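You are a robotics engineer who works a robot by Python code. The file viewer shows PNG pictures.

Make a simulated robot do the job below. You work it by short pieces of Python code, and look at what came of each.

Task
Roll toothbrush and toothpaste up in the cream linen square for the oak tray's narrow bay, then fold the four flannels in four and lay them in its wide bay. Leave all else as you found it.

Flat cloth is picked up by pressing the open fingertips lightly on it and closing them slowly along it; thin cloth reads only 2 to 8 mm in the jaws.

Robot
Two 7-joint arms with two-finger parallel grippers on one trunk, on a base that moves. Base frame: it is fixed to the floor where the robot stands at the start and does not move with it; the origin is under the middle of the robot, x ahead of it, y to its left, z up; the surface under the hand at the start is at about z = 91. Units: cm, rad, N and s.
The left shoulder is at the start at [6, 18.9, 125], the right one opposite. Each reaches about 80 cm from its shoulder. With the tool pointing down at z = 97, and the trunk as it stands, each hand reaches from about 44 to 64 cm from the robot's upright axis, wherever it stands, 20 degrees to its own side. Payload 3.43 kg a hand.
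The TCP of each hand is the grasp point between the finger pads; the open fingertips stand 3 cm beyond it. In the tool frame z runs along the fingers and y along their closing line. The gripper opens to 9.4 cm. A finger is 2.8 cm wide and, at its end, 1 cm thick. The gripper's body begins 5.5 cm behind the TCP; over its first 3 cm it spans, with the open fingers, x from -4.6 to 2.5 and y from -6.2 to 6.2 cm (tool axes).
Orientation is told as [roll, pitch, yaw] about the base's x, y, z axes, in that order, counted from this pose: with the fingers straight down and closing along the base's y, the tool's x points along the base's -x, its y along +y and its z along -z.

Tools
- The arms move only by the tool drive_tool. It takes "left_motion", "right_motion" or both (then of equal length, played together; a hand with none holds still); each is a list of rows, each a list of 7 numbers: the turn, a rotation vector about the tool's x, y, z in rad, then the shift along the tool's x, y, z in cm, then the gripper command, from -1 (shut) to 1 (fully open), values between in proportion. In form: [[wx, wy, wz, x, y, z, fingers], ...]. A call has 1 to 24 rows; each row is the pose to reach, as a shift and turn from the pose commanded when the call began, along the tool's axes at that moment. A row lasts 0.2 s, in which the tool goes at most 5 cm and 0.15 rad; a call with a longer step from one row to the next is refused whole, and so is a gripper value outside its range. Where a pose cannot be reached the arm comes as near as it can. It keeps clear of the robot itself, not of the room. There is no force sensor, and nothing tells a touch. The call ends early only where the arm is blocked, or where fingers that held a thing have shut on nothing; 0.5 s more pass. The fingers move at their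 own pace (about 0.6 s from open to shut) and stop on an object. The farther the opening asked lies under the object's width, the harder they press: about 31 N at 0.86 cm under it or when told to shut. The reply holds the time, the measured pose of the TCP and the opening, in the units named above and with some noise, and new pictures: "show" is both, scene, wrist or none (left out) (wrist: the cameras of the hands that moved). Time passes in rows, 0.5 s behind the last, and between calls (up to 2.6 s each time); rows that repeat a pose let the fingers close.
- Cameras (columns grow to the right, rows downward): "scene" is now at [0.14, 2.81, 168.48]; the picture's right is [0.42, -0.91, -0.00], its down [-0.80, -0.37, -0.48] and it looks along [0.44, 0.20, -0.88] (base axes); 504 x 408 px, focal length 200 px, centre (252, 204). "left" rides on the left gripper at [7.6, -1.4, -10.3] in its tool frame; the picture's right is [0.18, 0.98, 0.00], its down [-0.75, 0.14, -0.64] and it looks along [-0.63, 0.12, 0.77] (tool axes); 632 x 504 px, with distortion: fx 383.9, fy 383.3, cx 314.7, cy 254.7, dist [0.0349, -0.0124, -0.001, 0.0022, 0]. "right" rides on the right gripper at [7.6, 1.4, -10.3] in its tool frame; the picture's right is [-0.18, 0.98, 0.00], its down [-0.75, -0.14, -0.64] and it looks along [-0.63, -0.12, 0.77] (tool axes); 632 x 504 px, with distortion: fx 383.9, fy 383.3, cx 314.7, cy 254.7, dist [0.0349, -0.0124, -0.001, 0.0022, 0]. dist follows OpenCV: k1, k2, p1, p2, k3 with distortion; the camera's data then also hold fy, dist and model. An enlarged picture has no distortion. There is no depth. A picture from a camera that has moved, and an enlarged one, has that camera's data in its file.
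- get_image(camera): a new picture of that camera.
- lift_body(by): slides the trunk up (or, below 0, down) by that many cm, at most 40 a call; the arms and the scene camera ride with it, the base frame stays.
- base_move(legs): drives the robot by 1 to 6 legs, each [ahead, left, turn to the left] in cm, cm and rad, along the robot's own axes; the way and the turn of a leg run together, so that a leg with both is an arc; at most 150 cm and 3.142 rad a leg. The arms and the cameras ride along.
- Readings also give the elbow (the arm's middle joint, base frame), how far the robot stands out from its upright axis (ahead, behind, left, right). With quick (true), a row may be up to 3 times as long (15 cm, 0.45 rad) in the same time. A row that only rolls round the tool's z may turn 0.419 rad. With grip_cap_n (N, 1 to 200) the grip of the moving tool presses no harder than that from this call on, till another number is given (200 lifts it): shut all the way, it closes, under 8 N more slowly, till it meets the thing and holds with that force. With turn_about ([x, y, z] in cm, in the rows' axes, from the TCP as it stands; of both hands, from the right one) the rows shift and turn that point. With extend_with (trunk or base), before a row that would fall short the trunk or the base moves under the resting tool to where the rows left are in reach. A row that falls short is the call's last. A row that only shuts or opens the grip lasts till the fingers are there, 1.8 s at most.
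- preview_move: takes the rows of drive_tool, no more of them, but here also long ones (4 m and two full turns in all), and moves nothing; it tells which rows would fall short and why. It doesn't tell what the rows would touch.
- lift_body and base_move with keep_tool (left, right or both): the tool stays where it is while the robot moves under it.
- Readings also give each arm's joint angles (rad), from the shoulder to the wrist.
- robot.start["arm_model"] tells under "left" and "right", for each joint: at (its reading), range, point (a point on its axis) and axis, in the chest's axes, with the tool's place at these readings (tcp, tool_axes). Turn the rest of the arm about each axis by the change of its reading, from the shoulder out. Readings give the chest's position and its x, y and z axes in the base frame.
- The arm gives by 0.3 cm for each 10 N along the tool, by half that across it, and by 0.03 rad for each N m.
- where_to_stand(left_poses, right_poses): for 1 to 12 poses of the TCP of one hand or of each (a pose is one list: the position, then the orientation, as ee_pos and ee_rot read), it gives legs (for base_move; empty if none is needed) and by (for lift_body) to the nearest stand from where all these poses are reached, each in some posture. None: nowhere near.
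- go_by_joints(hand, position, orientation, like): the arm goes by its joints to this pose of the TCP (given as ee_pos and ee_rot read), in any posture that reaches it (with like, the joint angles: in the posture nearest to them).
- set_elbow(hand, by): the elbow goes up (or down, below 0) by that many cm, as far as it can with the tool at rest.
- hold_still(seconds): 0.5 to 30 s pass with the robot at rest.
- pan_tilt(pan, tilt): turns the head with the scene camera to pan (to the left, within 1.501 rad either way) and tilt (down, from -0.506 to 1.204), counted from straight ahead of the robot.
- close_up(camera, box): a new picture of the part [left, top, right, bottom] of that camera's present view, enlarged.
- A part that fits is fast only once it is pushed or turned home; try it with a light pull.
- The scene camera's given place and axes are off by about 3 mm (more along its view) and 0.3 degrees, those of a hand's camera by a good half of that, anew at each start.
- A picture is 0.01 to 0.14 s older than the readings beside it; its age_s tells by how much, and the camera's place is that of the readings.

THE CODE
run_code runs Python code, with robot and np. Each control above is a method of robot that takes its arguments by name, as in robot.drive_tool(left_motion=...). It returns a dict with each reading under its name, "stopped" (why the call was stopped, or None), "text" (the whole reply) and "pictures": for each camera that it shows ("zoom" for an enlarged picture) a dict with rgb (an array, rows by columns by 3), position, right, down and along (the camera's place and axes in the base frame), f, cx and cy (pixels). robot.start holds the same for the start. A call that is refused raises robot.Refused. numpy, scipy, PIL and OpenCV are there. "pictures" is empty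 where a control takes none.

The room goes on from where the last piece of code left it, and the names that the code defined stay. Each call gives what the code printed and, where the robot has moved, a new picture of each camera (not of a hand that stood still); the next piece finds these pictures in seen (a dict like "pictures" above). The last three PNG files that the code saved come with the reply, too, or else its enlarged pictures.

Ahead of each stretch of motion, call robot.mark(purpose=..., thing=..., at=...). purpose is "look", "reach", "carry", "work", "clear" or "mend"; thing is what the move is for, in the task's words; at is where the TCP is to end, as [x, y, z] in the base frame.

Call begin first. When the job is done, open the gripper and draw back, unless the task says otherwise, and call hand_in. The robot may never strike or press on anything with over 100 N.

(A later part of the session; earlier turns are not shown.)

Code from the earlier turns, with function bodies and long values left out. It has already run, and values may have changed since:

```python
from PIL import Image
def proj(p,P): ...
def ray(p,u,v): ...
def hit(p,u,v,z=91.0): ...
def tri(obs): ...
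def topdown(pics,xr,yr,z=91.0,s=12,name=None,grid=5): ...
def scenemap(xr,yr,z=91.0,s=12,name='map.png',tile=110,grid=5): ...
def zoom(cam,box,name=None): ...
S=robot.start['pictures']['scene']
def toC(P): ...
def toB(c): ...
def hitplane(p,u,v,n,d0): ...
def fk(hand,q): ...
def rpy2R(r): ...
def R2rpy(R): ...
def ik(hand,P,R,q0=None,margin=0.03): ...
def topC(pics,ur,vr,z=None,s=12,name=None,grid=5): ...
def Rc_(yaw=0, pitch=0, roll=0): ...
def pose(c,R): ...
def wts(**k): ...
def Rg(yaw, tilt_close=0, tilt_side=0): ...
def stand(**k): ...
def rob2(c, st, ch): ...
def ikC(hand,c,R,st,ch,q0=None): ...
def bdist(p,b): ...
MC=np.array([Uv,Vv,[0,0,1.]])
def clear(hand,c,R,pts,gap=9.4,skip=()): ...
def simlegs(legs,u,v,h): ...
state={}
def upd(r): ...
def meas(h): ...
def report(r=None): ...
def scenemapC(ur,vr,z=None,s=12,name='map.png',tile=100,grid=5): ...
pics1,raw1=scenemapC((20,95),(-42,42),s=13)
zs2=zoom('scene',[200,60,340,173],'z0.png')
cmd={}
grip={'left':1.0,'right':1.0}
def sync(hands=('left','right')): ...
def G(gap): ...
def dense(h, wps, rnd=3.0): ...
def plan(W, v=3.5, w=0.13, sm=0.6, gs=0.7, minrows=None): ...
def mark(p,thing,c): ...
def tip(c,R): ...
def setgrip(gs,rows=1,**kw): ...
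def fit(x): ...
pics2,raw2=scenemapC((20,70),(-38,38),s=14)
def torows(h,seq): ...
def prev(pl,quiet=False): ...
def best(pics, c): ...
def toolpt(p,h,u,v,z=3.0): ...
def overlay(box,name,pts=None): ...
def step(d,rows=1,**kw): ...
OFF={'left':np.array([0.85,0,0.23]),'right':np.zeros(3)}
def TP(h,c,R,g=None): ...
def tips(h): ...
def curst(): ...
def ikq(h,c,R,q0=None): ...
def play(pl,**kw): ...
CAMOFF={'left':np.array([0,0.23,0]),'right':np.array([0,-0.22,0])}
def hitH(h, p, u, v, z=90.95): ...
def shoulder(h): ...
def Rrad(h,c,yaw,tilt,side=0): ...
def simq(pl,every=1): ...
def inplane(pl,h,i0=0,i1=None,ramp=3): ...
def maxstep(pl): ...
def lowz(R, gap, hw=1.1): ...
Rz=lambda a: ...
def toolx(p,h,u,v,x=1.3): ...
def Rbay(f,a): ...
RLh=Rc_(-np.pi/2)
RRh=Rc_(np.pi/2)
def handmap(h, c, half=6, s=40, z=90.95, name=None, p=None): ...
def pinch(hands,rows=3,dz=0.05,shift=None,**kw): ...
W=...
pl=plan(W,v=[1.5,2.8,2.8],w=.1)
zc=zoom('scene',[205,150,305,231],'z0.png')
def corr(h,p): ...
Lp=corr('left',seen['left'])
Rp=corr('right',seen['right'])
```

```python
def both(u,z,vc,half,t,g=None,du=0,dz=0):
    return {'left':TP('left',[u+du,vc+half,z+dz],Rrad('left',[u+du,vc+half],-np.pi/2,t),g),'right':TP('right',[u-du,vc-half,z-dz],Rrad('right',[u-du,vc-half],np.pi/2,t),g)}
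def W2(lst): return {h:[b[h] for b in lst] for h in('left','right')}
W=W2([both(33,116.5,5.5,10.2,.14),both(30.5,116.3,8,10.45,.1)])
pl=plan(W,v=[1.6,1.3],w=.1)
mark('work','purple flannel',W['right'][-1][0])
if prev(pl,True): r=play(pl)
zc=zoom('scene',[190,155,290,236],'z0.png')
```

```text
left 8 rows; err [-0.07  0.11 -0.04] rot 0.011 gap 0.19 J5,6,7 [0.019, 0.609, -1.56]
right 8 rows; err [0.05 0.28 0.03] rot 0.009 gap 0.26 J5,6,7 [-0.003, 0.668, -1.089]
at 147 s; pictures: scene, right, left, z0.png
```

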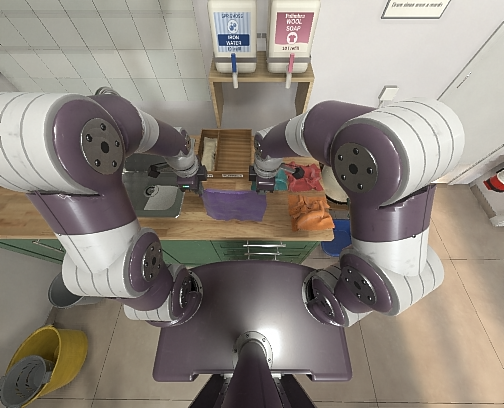

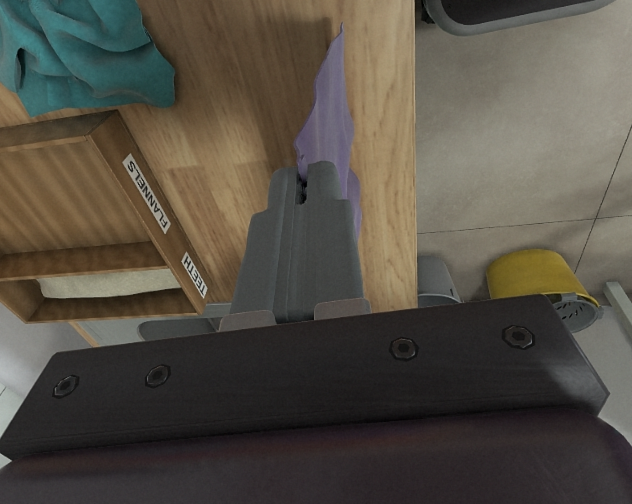

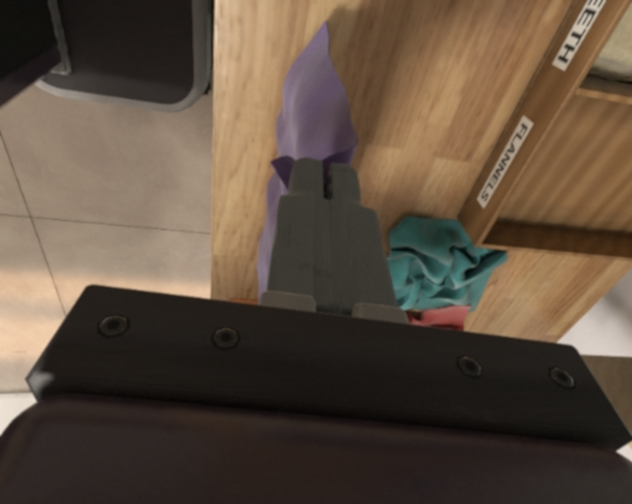

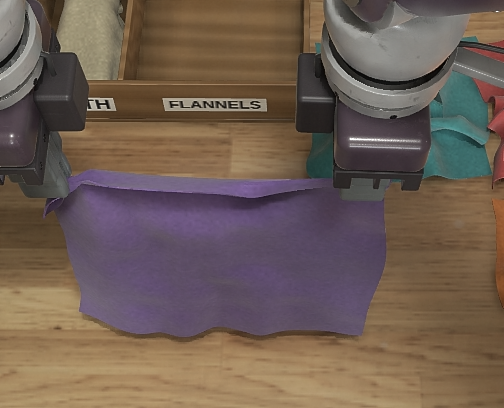

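```python
W=W2([both(31.5,114,8,10.45,.1),both(35,111.5,8,10.45,.08),both(39.5,107.5,8,10.45,.05),both(44.5,102.3,8,10.45,0)])
pl=plan(W,v=[1.5,1.8,2,2],w=.1)
mark('work','purple flannel',W['right'][-1][0])
if prev(pl,True): r=play(pl)
pics5,raw5=scenemapC((24,56),(-10,26),s=22,grid=2,tile=70)
```

```text
left 12 rows; err [-0.02  0.12 -0.05] rot 0.009 gap 0.19 J5,6,7 [0.014, 0.66, -1.562]
right 12 rows; err [-0.01  0.28  0.07] rot 0.004 gap 0.26 J5,6,7 [0.005, 0.733, -1.237]
at 151 s; pictures: scene, right, left, map.png
```

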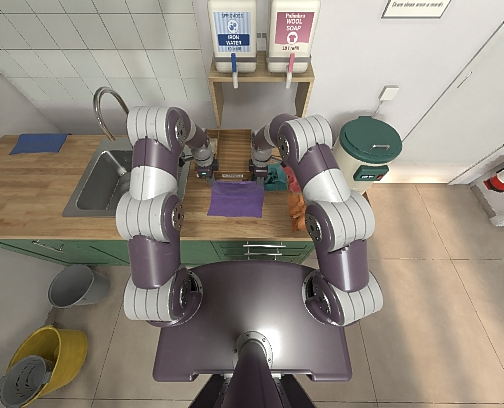

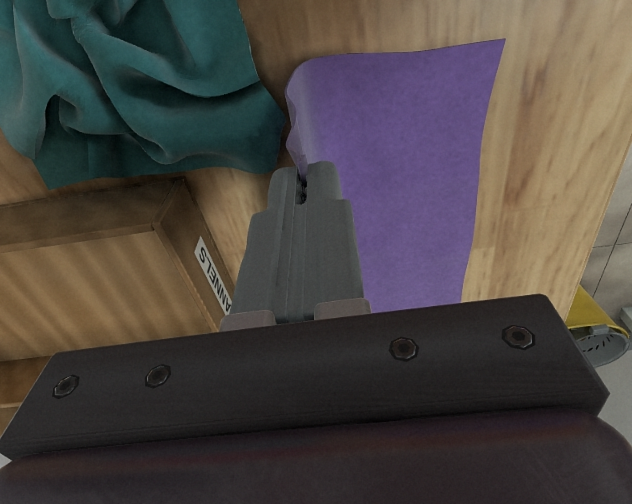

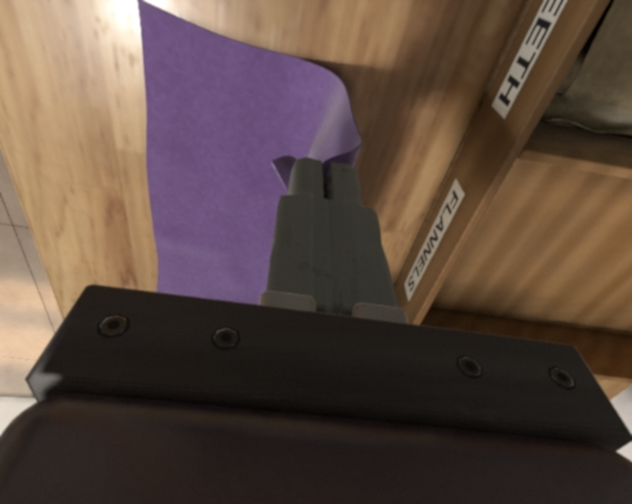

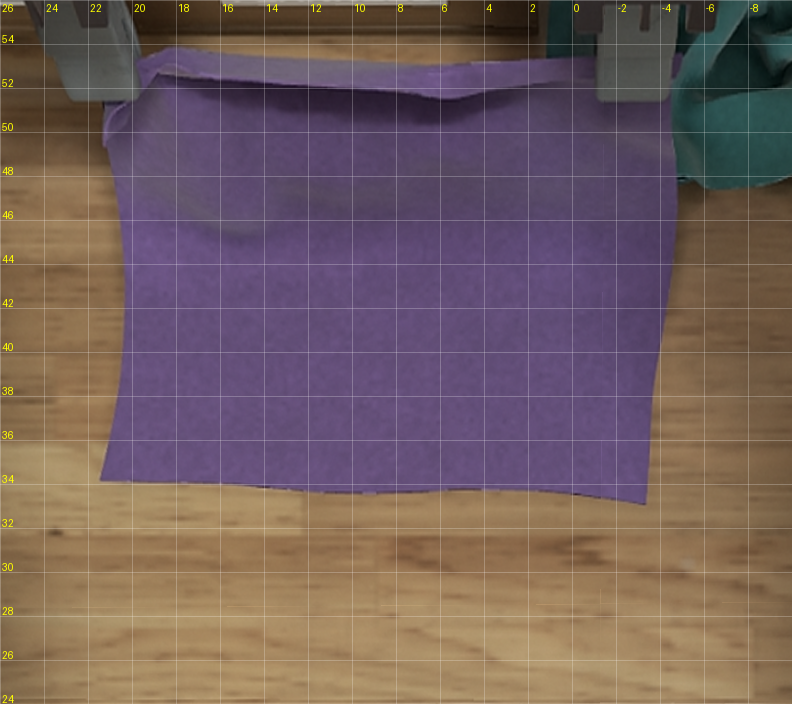

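```python
W=W2([both(42.3,100.6,8.2,10.45,.12,du=.2),both(38.3,96.8,8.5,10.45,.35,du=.4),both(35.2,92.5,8.7,10.45,.55,du=.5)])
pl=plan(W,v=[1.6,1.6,1.3],w=.08)
inplane(pl,'left');inplane(pl,'right')
mark('work','purple flannel',W['right'][-1][0])
if prev(pl): r=play(pl)
pics5,raw5=scenemapC((24,56),(-10,26),s=22,grid=2,tile=70)
```

```text
12 rows: every row is in reach
left 12 rows; err [-0.13  0.03 -0.04] rot 0.007 gap 0.19 J5,6,7 [-0.003, -0.735, -1.559]
right 12 rows; err [ 0.04  0.25 -0.01] rot 0.003 gap 0.26 J5,6,7 [0.01, -0.593, -1.136]
at 153 s; pictures: scene, right, left, map.png
```

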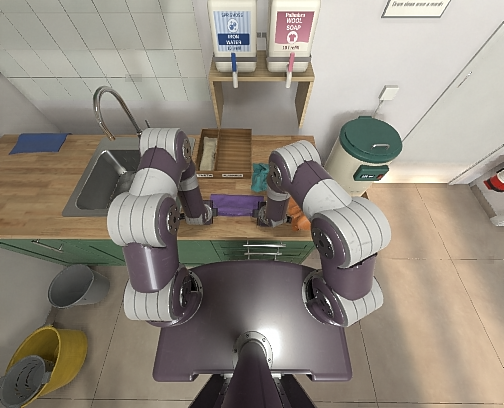

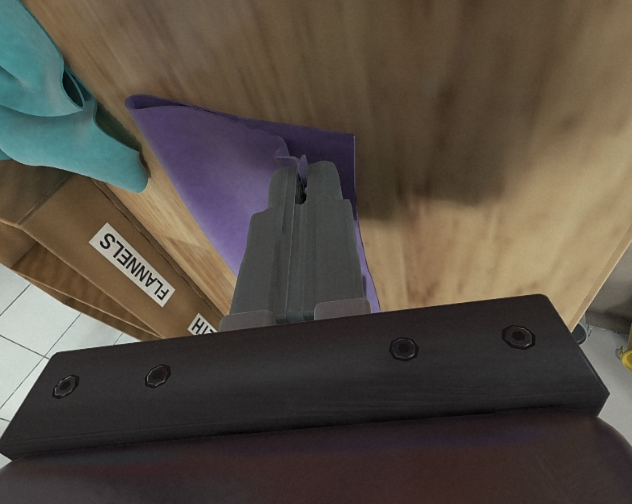

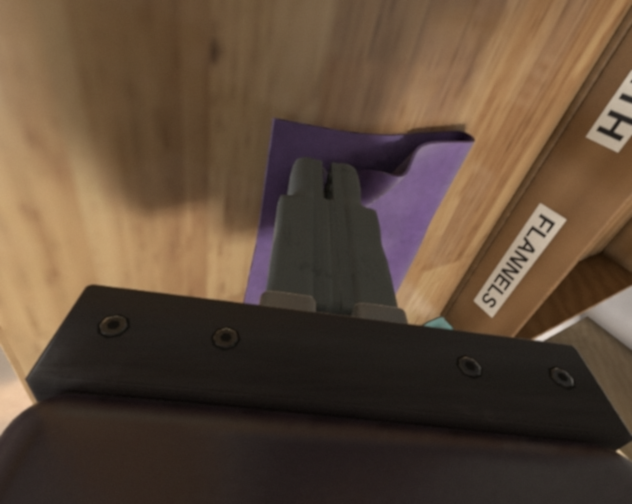

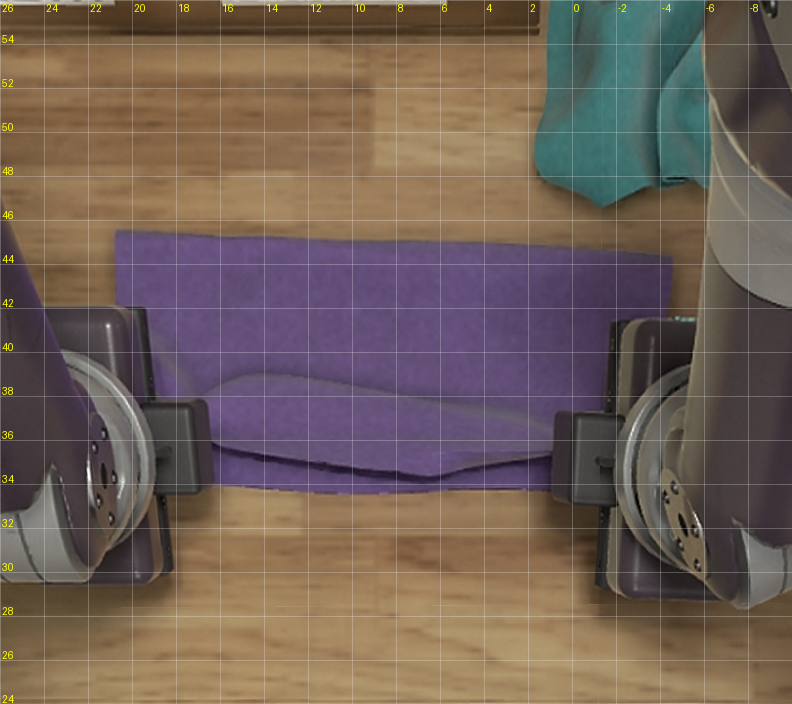

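```python
r=play(plan(W2([both(34.5,92.2,8.7,10.45,.55,du=.45)]),v=.5,sm=.3))
mark('clear','purple flannel',[36,-15,106])
r=setgrip({'left':G(1.5),'right':G(1.5)})
a=both(32.2,92.5,8.7,10.45,.55,du=.45);b=both(32,96.5,8.7,11.5,.4,g=G(2.5))
W={'left':[a['left'],b['left'],TP('left',[36.5,23,99.5],Rrad('left',[36.5,23],-1.0,.1),G(3.2)),TP('left',[39.5,22.5,98],Rrad('left',[39.5,22.5],-.25,0),G(3.2))],
   'right':[a['right'],b['right'],TP('right',[34,-10,101],Rrad('right',[34,-10],np.pi/2,.12)),TP('right',[37,-17,103],RRh,G(2.6))]}
pl=plan(W,v=[1.2,2.8,3.2,3],w=.13);inplane(pl,'left');inplane(pl,'right')
if prev(pl,True): r=play(pl)
pics5,raw5=scenemapC((24,56),(-10,26),s=22,grid=2,tile=70)
```

```text
left 3 rows; err [-0.08 -0.   -0.08] rot 0.009 gap 0.19 J5,6,7 [-0.012, -0.771, -1.555]
right 3 rows; err [0.09 0.25 0.05] rot 0.003 gap 0.26 J5,6,7 [0.01, -0.614, -1.131]
left 1 rows; err [-0.06  0.13 -0.04] rot 0.006 gap 1.5 J5,6,7 [-0.007, -0.759, -1.552]
right 1 rows; err [ 0.06  0.09 -0.02] rot 0.003 gap 1.54 J5,6,7 [0.005, -0.616, -1.131]
left 16 rows; err [-0.01  0.08 -0.06] rot 0.005 gap 3.2 J5,6,7 [0.0, 0.443, -0.325]
right 16 rows; err [0.07 0.05 0.04] rot 0.003 gap 2.59 J5,6,7 [0.005, 0.508, -1.546]
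at 159 s; pictures: scene, right, left, map.png
```

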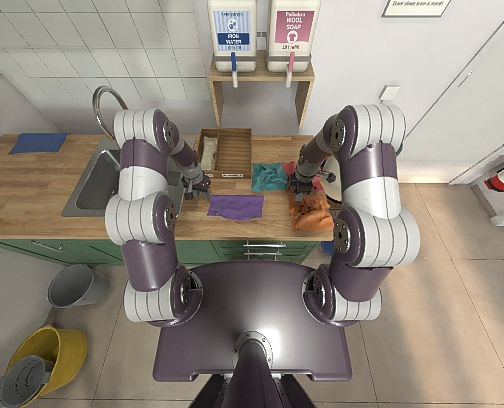

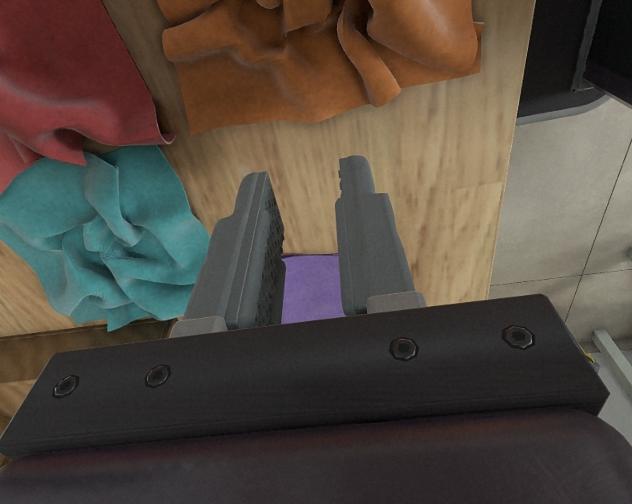

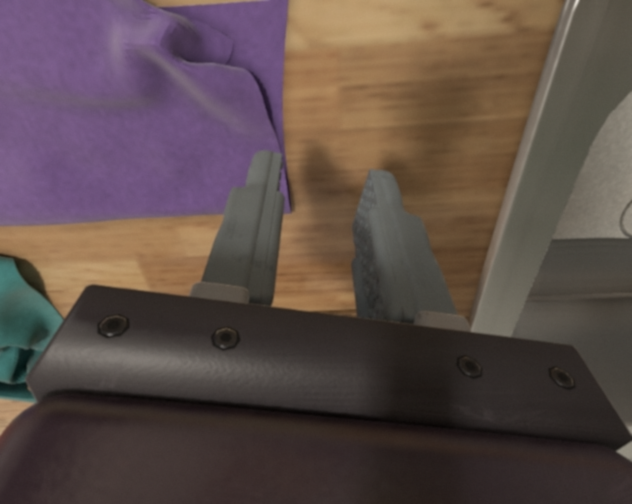

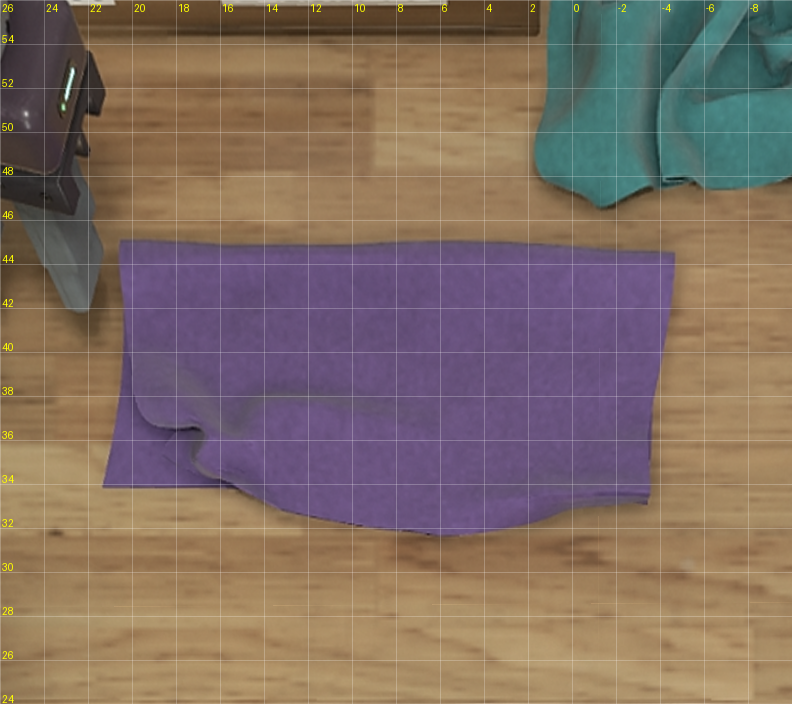

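```python
zl=zoom('left',[80,0,320,192],'a.png')
zc=zoom('scene',[200,196,240,228],'z0.png')
def enh(name):
    im=np.array(Image.open(name).convert('RGB')).astype(float);g=im.mean(2);lo,hi=np.percentile(g,[1,99])
    Image.fromarray(np.clip((im-lo)/(hi-lo)*255,0,255).astype(np.uint8)).save(name)
enh('a.png');enh('z0.png')
handmap('left',(38,18),half=7,name='b.png');enh('b.png')
```

```text
at 159 s; pictures: a.png, z0.png, b.png
```

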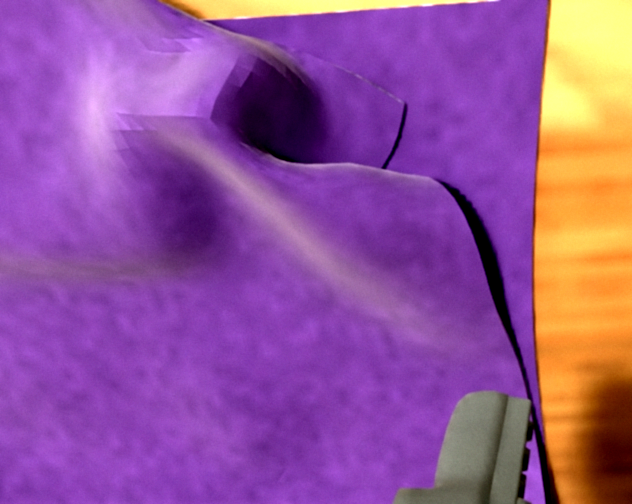

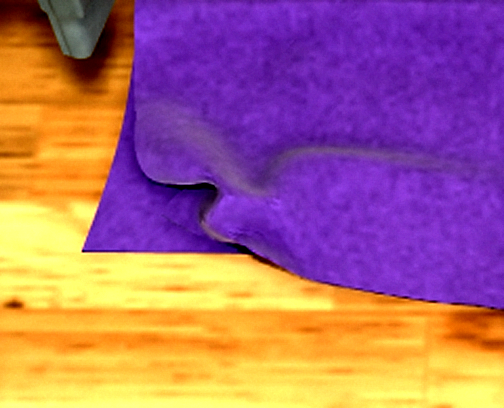

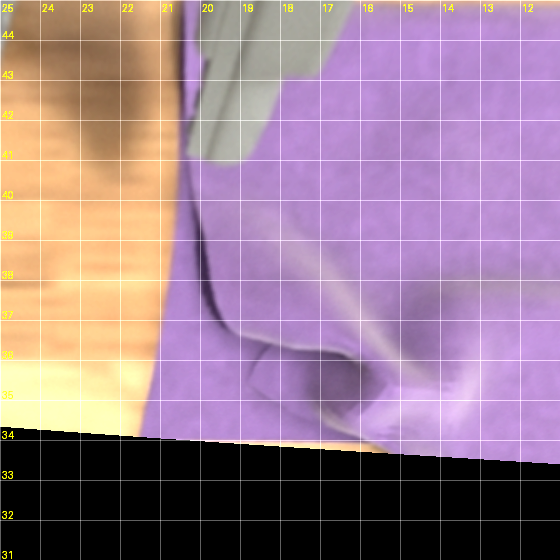

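```python
sync(['left'])
R2=Rc_(0,0,.05)   # fingers lean toward +v, so the outer (right) finger is the lower one
print([(MC@R2@[0,y,0])[1:] for y in(-1.5,1.5)])
W={'left':[TP('left',[39.3,10,98.5],Rc_(-.1)),TP('left',[38.9,-1,96],R2,G(3)),TP('left',[38.8,-2.4,93.6],R2)]}
pl=plan(W,v=[4,3.5,1.8],w=.1)
mark('reach','purple flannel',TP('left',[38.8,-2.4,90.8],R2)[0])
if prev(pl,True): r=play(pl)
handmap('left',(38.8,-3),half=7,name='b.png');
```

```text
[array([-1.5 , -0.07]), array([1.5 , 0.07])]
left 10 rows; err [ 0.04 -0.07  0.11] rot 0.005 gap 3.2 J5,6,7 [-0.073, 0.574, 0.581]
at 162 s; pictures: scene, left, b.png
```

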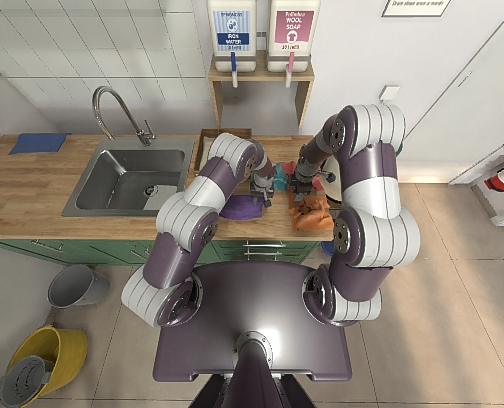

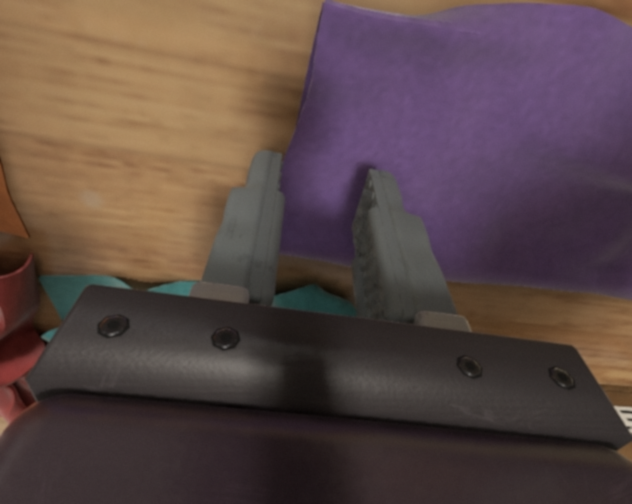

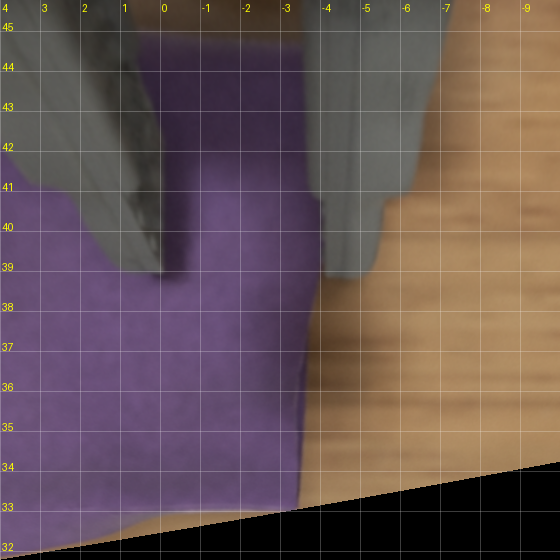

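```python
r=play(plan({'left':[TP('left',[38.8,-2.75,91.9],R2),TP('left',[38.8,-2.75,90.72],R2)]},v=[1.3,.6]))
mark('work','purple flannel',TP('left',[38.8,-1.3,90.8],R2)[0])
r=pinch(['left'],rows=4,dz=0,shift={'left':[0,1.3,0]},grip_cap_n=40)
zl=zoom('left',[200,30,460,238],'a.png');enh('a.png')
```

```text
left 5 rows; err [ 0.   -0.03  0.26] rot 0.003 gap 2.91 J5,6,7 [-0.079, 0.552, 0.593]
left 5 rows; err [ 0.08 -0.15  0.32] rot 0.007 gap 0.48 J5,6,7 [-0.089, 0.525, 0.586]
at 165 s; pictures: scene, left, a.png
```

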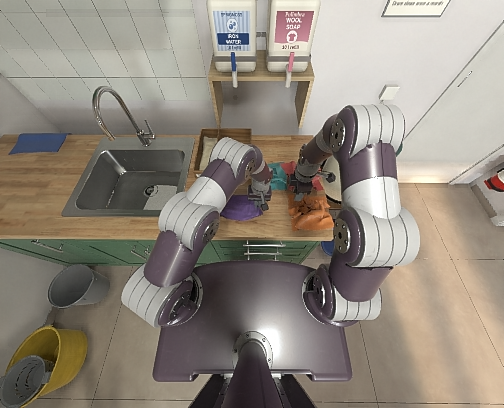

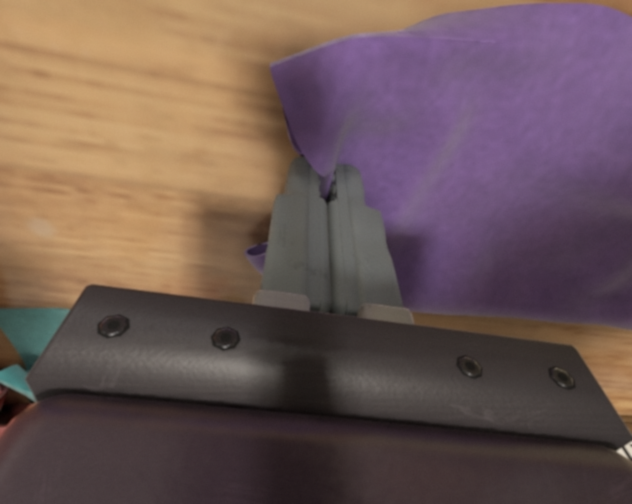

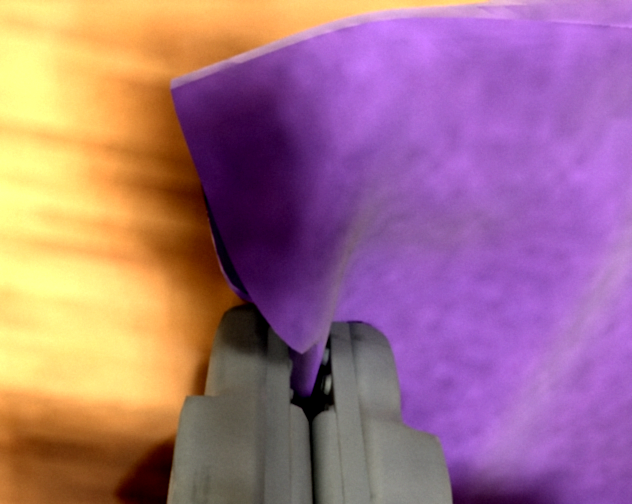

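```python
mark('carry','purple flannel',[66,10.5,119])
W={'left':[TP('left',[38.8,-.6,94],Rc_(0)),TP('left',[38.8,4,105],Rc_(0)),TP('left',[39.5,9,114.5],Rrad('left',[39.5,9],-.25,.08)),TP('left',[44,10.5,120],Rrad('left',[44,10.5],-1.1,.42)),TP('left',[49,10.5,121.5],Rc_(-np.pi/2,.62))]}
pl=plan(W,v=[1.5,3,3,2.5,2],w=.13)
if prev(pl): r=play(pl)
zc=zoom('scene',[185,110,295,199],'z0.png')
```

```text
23 rows: every row is in reach
left 23 rows; err [0.09 0.19 0.11] rot 0.004 gap 0.26 J5,6,7 [-0.44, 0.318, -0.958]
at 170 s; pictures: scene, left, z0.png
```

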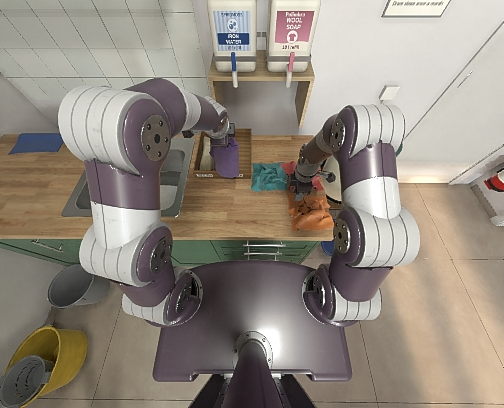

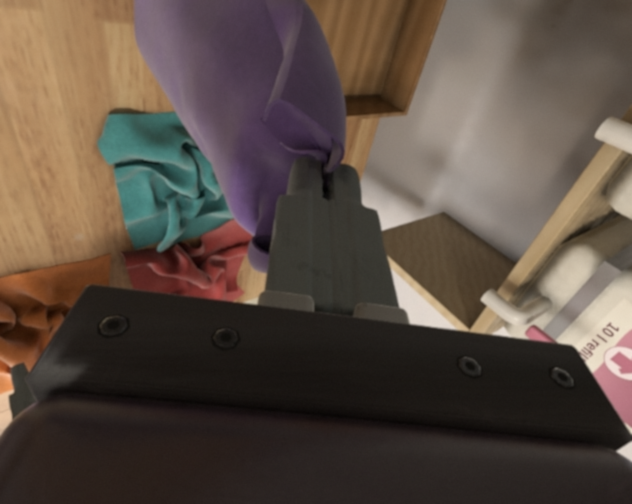

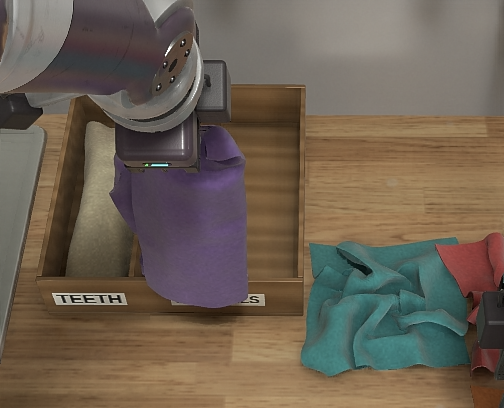

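```python
zc=zoom('scene',[196,128,260,180],'z0.png');enh('z0.png')
zl=zoom('left',[110,0,450,271],'a.png');enh('a.png')
Lp=corr('left',seen['left'])
print(tri([(zs2,135,189),(Lp,598,136)])[0]@MC.T,tri([(zs2,349,199),(Lp,485,297)])[0]@MC.T)
```

```text
[ 83.55   8.33 119.59] [ 84.92 -14.86 119.01]
at 171 s; pictures: z0.png, a.png
```

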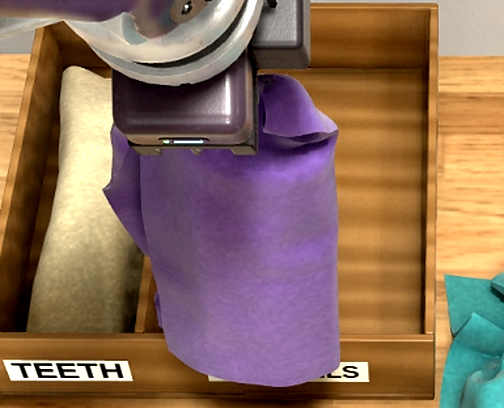

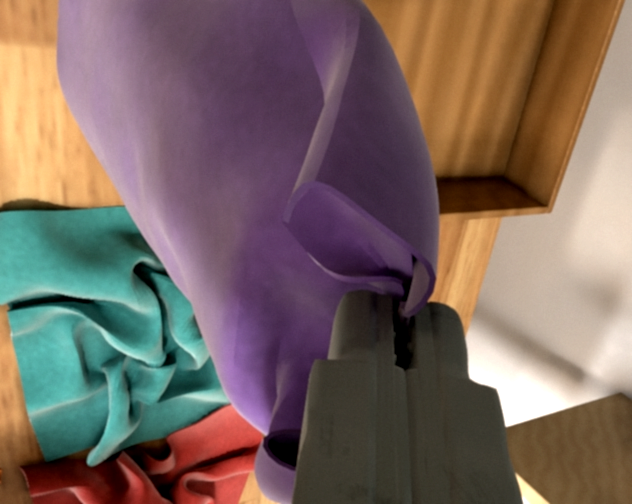

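```python
mark('carry','purple flannel',[79,10.5,105])
r=upd(robot.base_move(legs=[[8.7,0,-0.003]]));sync();report();print(tips('left'))
def RT(t): return Rc_(-np.pi/2,t)
vc=10.3
W={'left':[TP('left',[62,vc,118.5],RT(.72)),TP('left',[65,vc,114],RT(.72)),TP('left',[70,vc,111.3],RT(.78)),TP('left',[76,vc,107],RT(.87)),TP('left',[81.3,vc,102.6],RT(.95))]}
pl=plan(W,v=[2,1.8,1.8,2,1.8],w=.1);prev(pl);simq(pl,3)
```

```text
t=173.0 stop=None base=[1.95 0.68],-0.003 chest z=127.48
 left: [ 56.91  10.48 124.35] z[ 0.58 -0.01 -0.82] x[ 0.01  1.   -0.  ] gap 0.26 q[-0.24  0.27  0.2   1.77 -0.44  0.32 -0.95] el[ 22.07  16.16 155.39]
 right: [ 45.67 -17.11 106.05] z[ 0.  0. -1.] x[-0.01 -1.   -0.  ] gap 2.59 q[-0.02  0.41  0.53  1.7   0.    0.51 -1.54] el[ 29.27 -17.52 148.61]
[ 57.79  10.47 121.67]
18 rows: every row is in reach
left 0 [ 57.52  10.46 123.83] 0.0 [-0.23  0.3   0.22  1.74 -0.48  0.29 -0.93]
left 3 [ 61.54  10.3  119.98] 0.0 [-0.22  0.32  0.5   1.49 -0.87  0.19 -0.54]
left 6 [ 64.77  10.3  115.97] 0.0 [-0.21  0.44  0.59  1.3  -0.96  0.17 -0.46]
left 9 [ 69.31  10.3  113.21] 0.0 [-0.19  0.6   0.64  1.05 -1.04  0.16 -0.4 ]
left 12 [ 73.9   10.3  109.67] 0.0 [-0.18  0.82  0.64  0.76 -1.11  0.15 -0.35]
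left 15 [ 77.91  10.3  106.18] 0.0 [-0.17  1.12  0.47  0.57 -1.11  0.15 -0.36]
left 17 [ 79.71  10.3  104.58] 0.0 [-0.16  1.31  0.29  0.53 -1.07  0.15 -0.41]
at 173 s; pictures: scene, right, left
```

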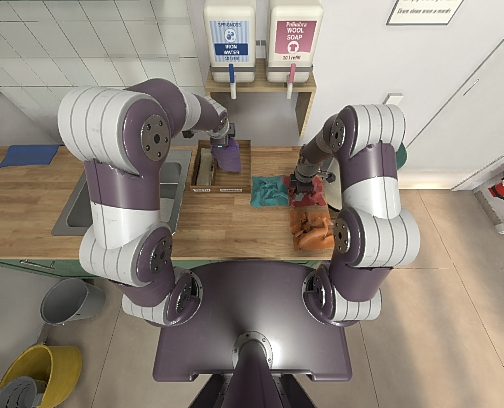

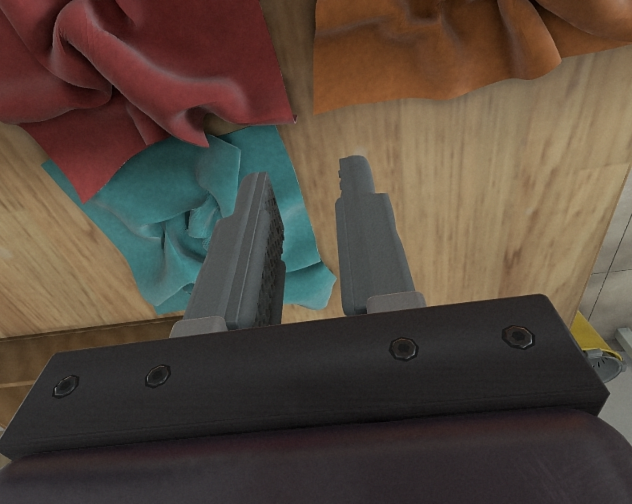

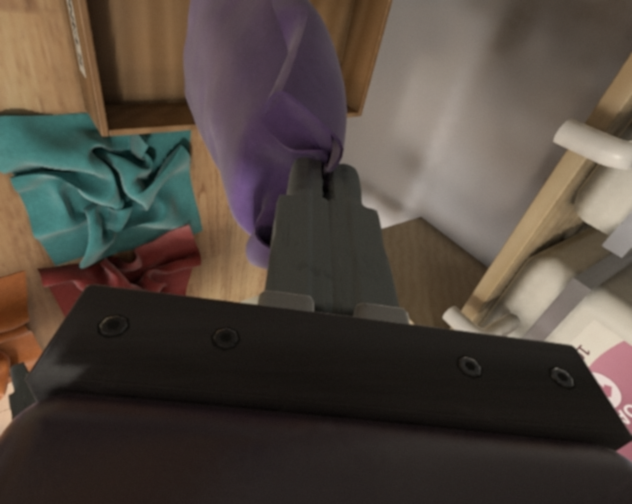

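```python
W={'left':[TP('left',[62,vc,118.5],RT(.62)),TP('left',[65,vc,114],RT(.62)),TP('left',[70,vc,111.3],RT(.68)),TP('left',[76,vc,107],RT(.78)),TP('left',[81.0,vc,102.8],RT(.87))]}
pl=plan(W,v=[2,1.8,1.8,2,1.8],w=.1)
if prev(pl): r=play(pl)
pics6,raw6=scenemapC((52,88),(-2,32),z=91.5,s=22,grid=2,tile=60)
```

```text
18 rows: every row is in reach
left 18 rows; err [ 0.08 -0.04 -0.05] rot 0.004 gap 0.26 J5,6,7 [-0.684, 0.201, -0.787]
at 180 s; pictures: scene, left, map.png
```

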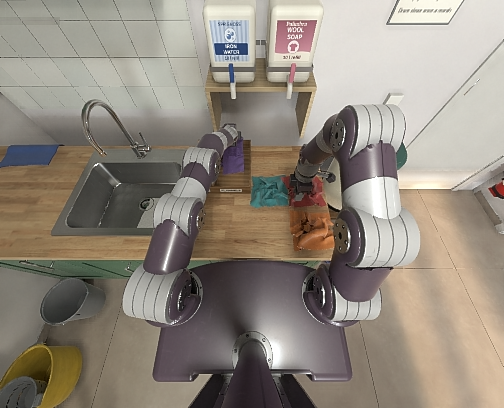

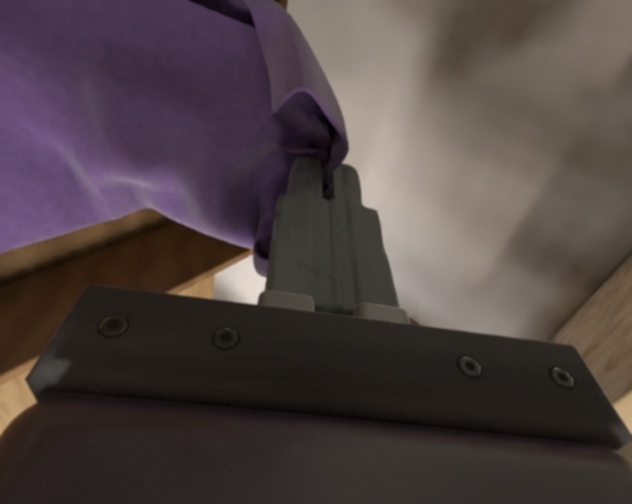

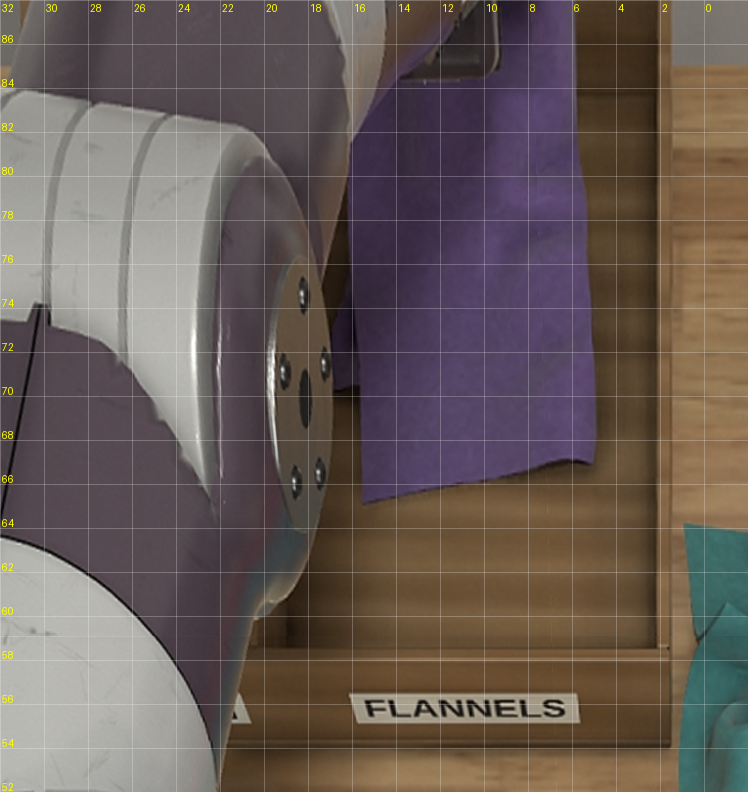

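```python
zc=zoom('scene',[205,135,261,180],'z0.png');enh('z0.png')
im=robot.get_image(camera='left')['pictures']['left']['rgb'];Image.fromarray(im).save('a.png');enh('a.png')
print(state['left_elbow'],state['left_joint angles'])
```

```text
[36.11, 21.11, 129.6] [-0.168, 1.365, 0.065, 0.693, -0.684, 0.201, -0.787]
at 180 s; pictures: z0.png, a.png
```

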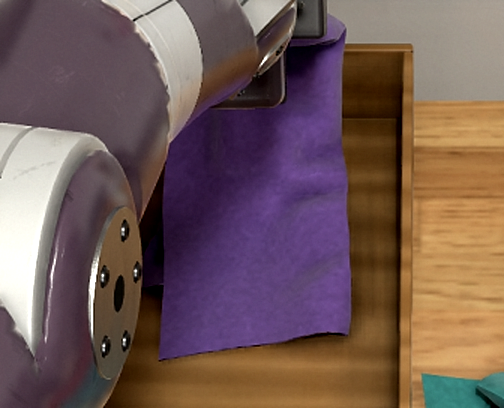

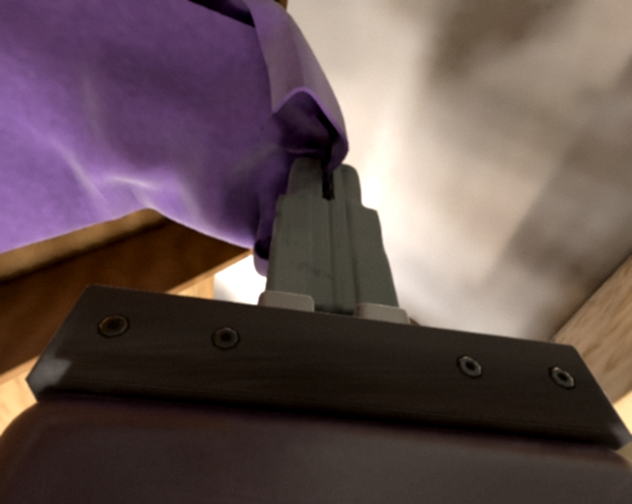

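```python
mark('carry','purple flannel',TP('left',[81,vc,107.5],RT(.87))[0])
pl=plan({'left':[TP('left',[81,vc,107.6],RT(.88))]},v=1.1)
if prev(pl,True): r=play(pl)
pics6,raw6=scenemapC((52,88),(-2,32),z=91.5,s=22,grid=2,tile=60)
zc=zoom('scene',[205,135,261,180],'z0.png');enh('z0.png')
```

```text
left 6 rows; err [ 0.12 -0.01 -0.01] rot 0.002 gap 0.26 J5,6,7 [-0.649, 0.211, -0.824]
at 182 s; pictures: scene, left, map.png, z0.png
```

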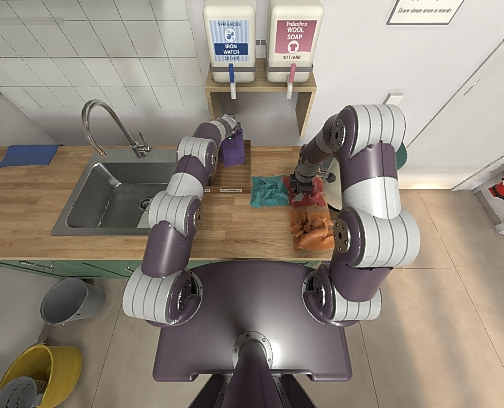

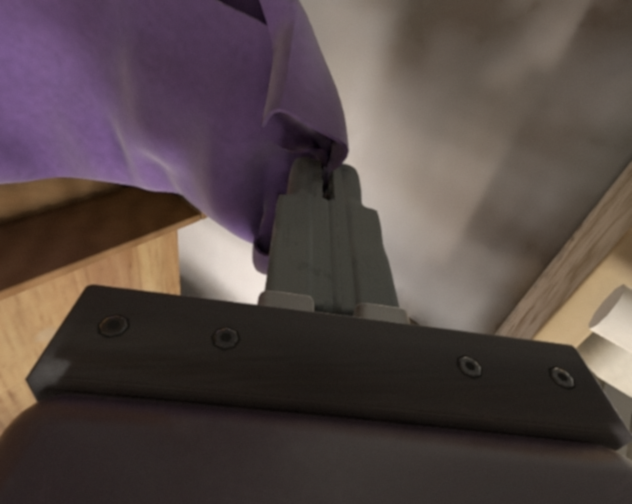

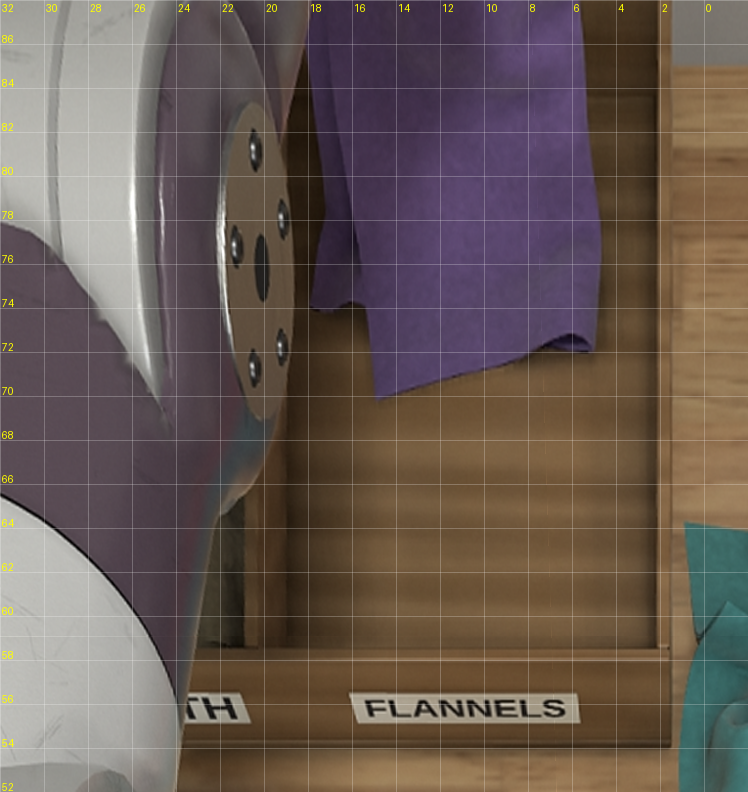

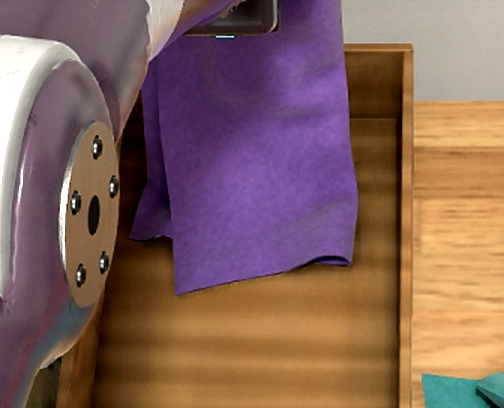

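```python
W={'left':[TP('left',[81,vc,103.2],RT(.87)),TP('left',[77.3,10.4,100.8],RT(.8)),TP('left',[72.8,10.5,97],RT(.7)),TP('left',[72.2,10.5,93.6],RT(.62))]}
pl=plan(W,v=[1.3,1.5,1.5,1.0],w=.1)
mark('work','purple flannel',W['left'][-1][0])
if prev(pl,True): r=play(pl)
pics6,raw6=scenemapC((52,88),(-2,32),z=91.5,s=22,grid=2,tile=60)
```

```text
left 15 rows; err [ 0.08 -0.06 -0.05] rot 0.004 gap 0.26 J5,6,7 [-0.668, 0.159, -0.763]
at 186 s; pictures: scene, left, map.png
```

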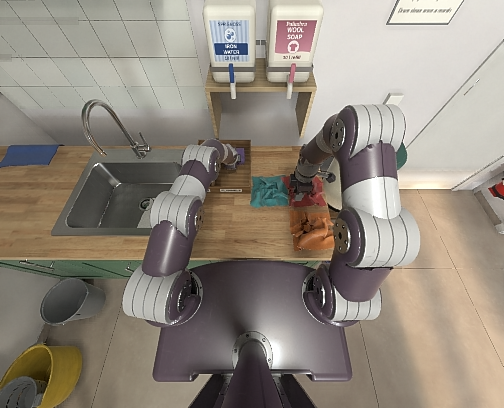

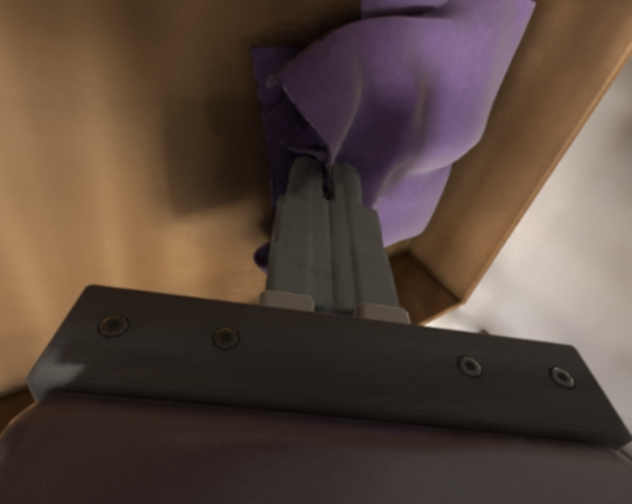

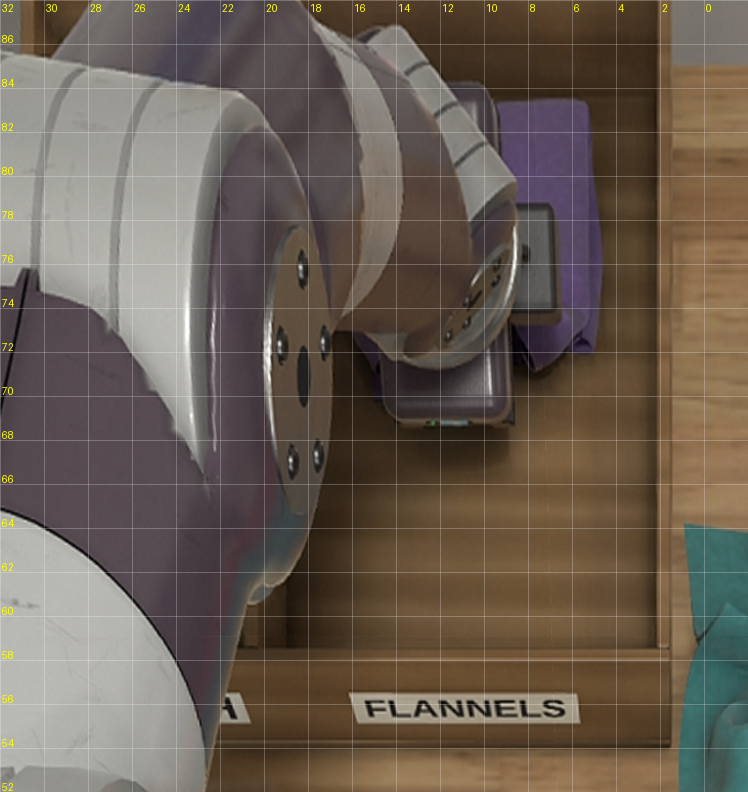

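```python
r=play(plan({'left':[TP('left',[71.9,10.5,93.1],RT(.62))]},v=.5,sm=.3))
mark('clear','purple flannel',[46,8,107])
r=setgrip({'left':G(1.6)})
W={'left':[TP('left',[69.3,10.5,93.5],RT(.6)),TP('left',[67,10.5,99],RT(.5),G(2.6)),TP('left',[57,10,103.5],RT(.25)),TP('left',[45,12,103],RLh)]}
pl=plan(W,v=[1.2,2.6,4,4],w=.12)
if prev(pl,True): r=play(pl)
pics6,raw6=scenemapC((52,88),(-2,32),z=92,s=22,grid=2,tile=60)
```

```text
left 2 rows; err [ 0.06 -0.08  0.01] rot 0.004 gap 0.26 J5,6,7 [-0.717, 0.152, -0.712]
left 1 rows; err [ 0.03 -0.1  -0.  ] rot 0.004 gap 1.57 J5,6,7 [-0.714, 0.152, -0.716]
left 12 rows; err [-0.01 -0.11 -0.02] rot 0.002 gap 2.69 J5,6,7 [-0.003, 0.48, -1.365]
at 191 s; pictures: scene, left, map.png
```

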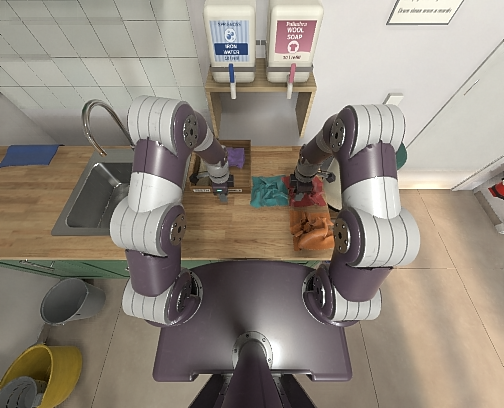

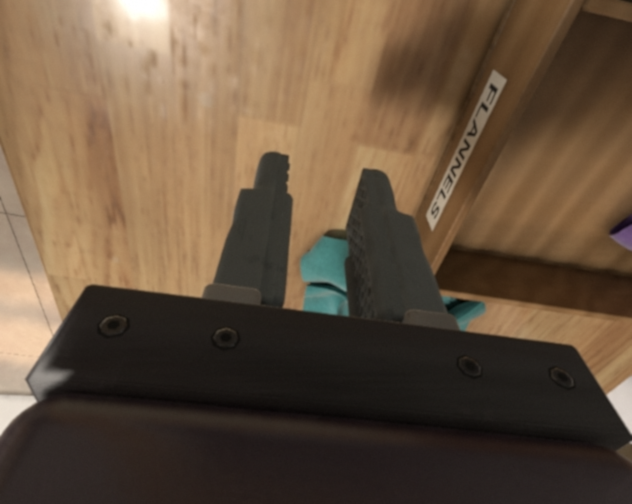

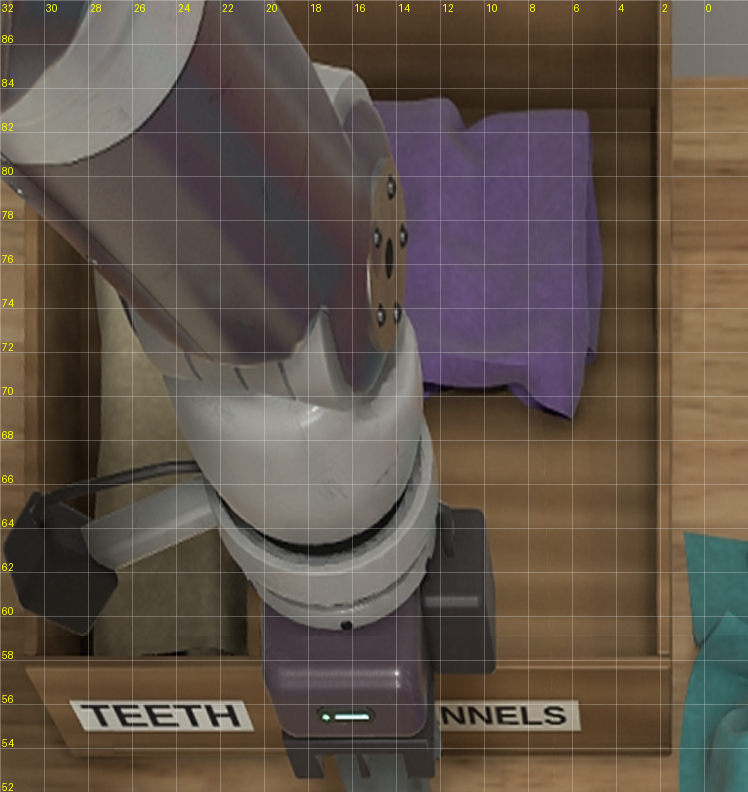

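```python
pics7,raw7=scenemapC((24,70),(-38,6),s=22,grid=2,tile=60)
zr=zoom('right',[180,80,420,272],'a.png')
zl=zoom('left',[270,200,410,312],'b.png')
Sn=pics7[0]
print('urn lid',toC(tri([(pics1[0],393,176),(pics2[0],387,145)])[0]), toC(tri([(S,420,158),(pics1[0],393,176)])[0]))
for z in (85,100,110): print(z,toC(hit(pics1[0],393,176,z)),toC(hit(pics1[0],355,180,z)),toC(hit(pics1[0],335,222,z)))
```

```text
urn lid [ 97.82 -78.49  77.28] [ 14.18  -7.52 157.26]
85 [ 89.83 -71.73  85.  ] [ 85.08 -51.09  85.  ] [ 58.39 -36.9   85.  ]
100 [ 74.27 -58.58 100.  ] [ 70.44 -41.95 100.  ] [ 48.94 -30.51 100.  ]
110 [ 63.9  -49.82 110.  ] [ 60.69 -35.86 110.  ] [ 42.63 -26.25 110.  ]
at 191 s; pictures: map.png, a.png, b.png
```

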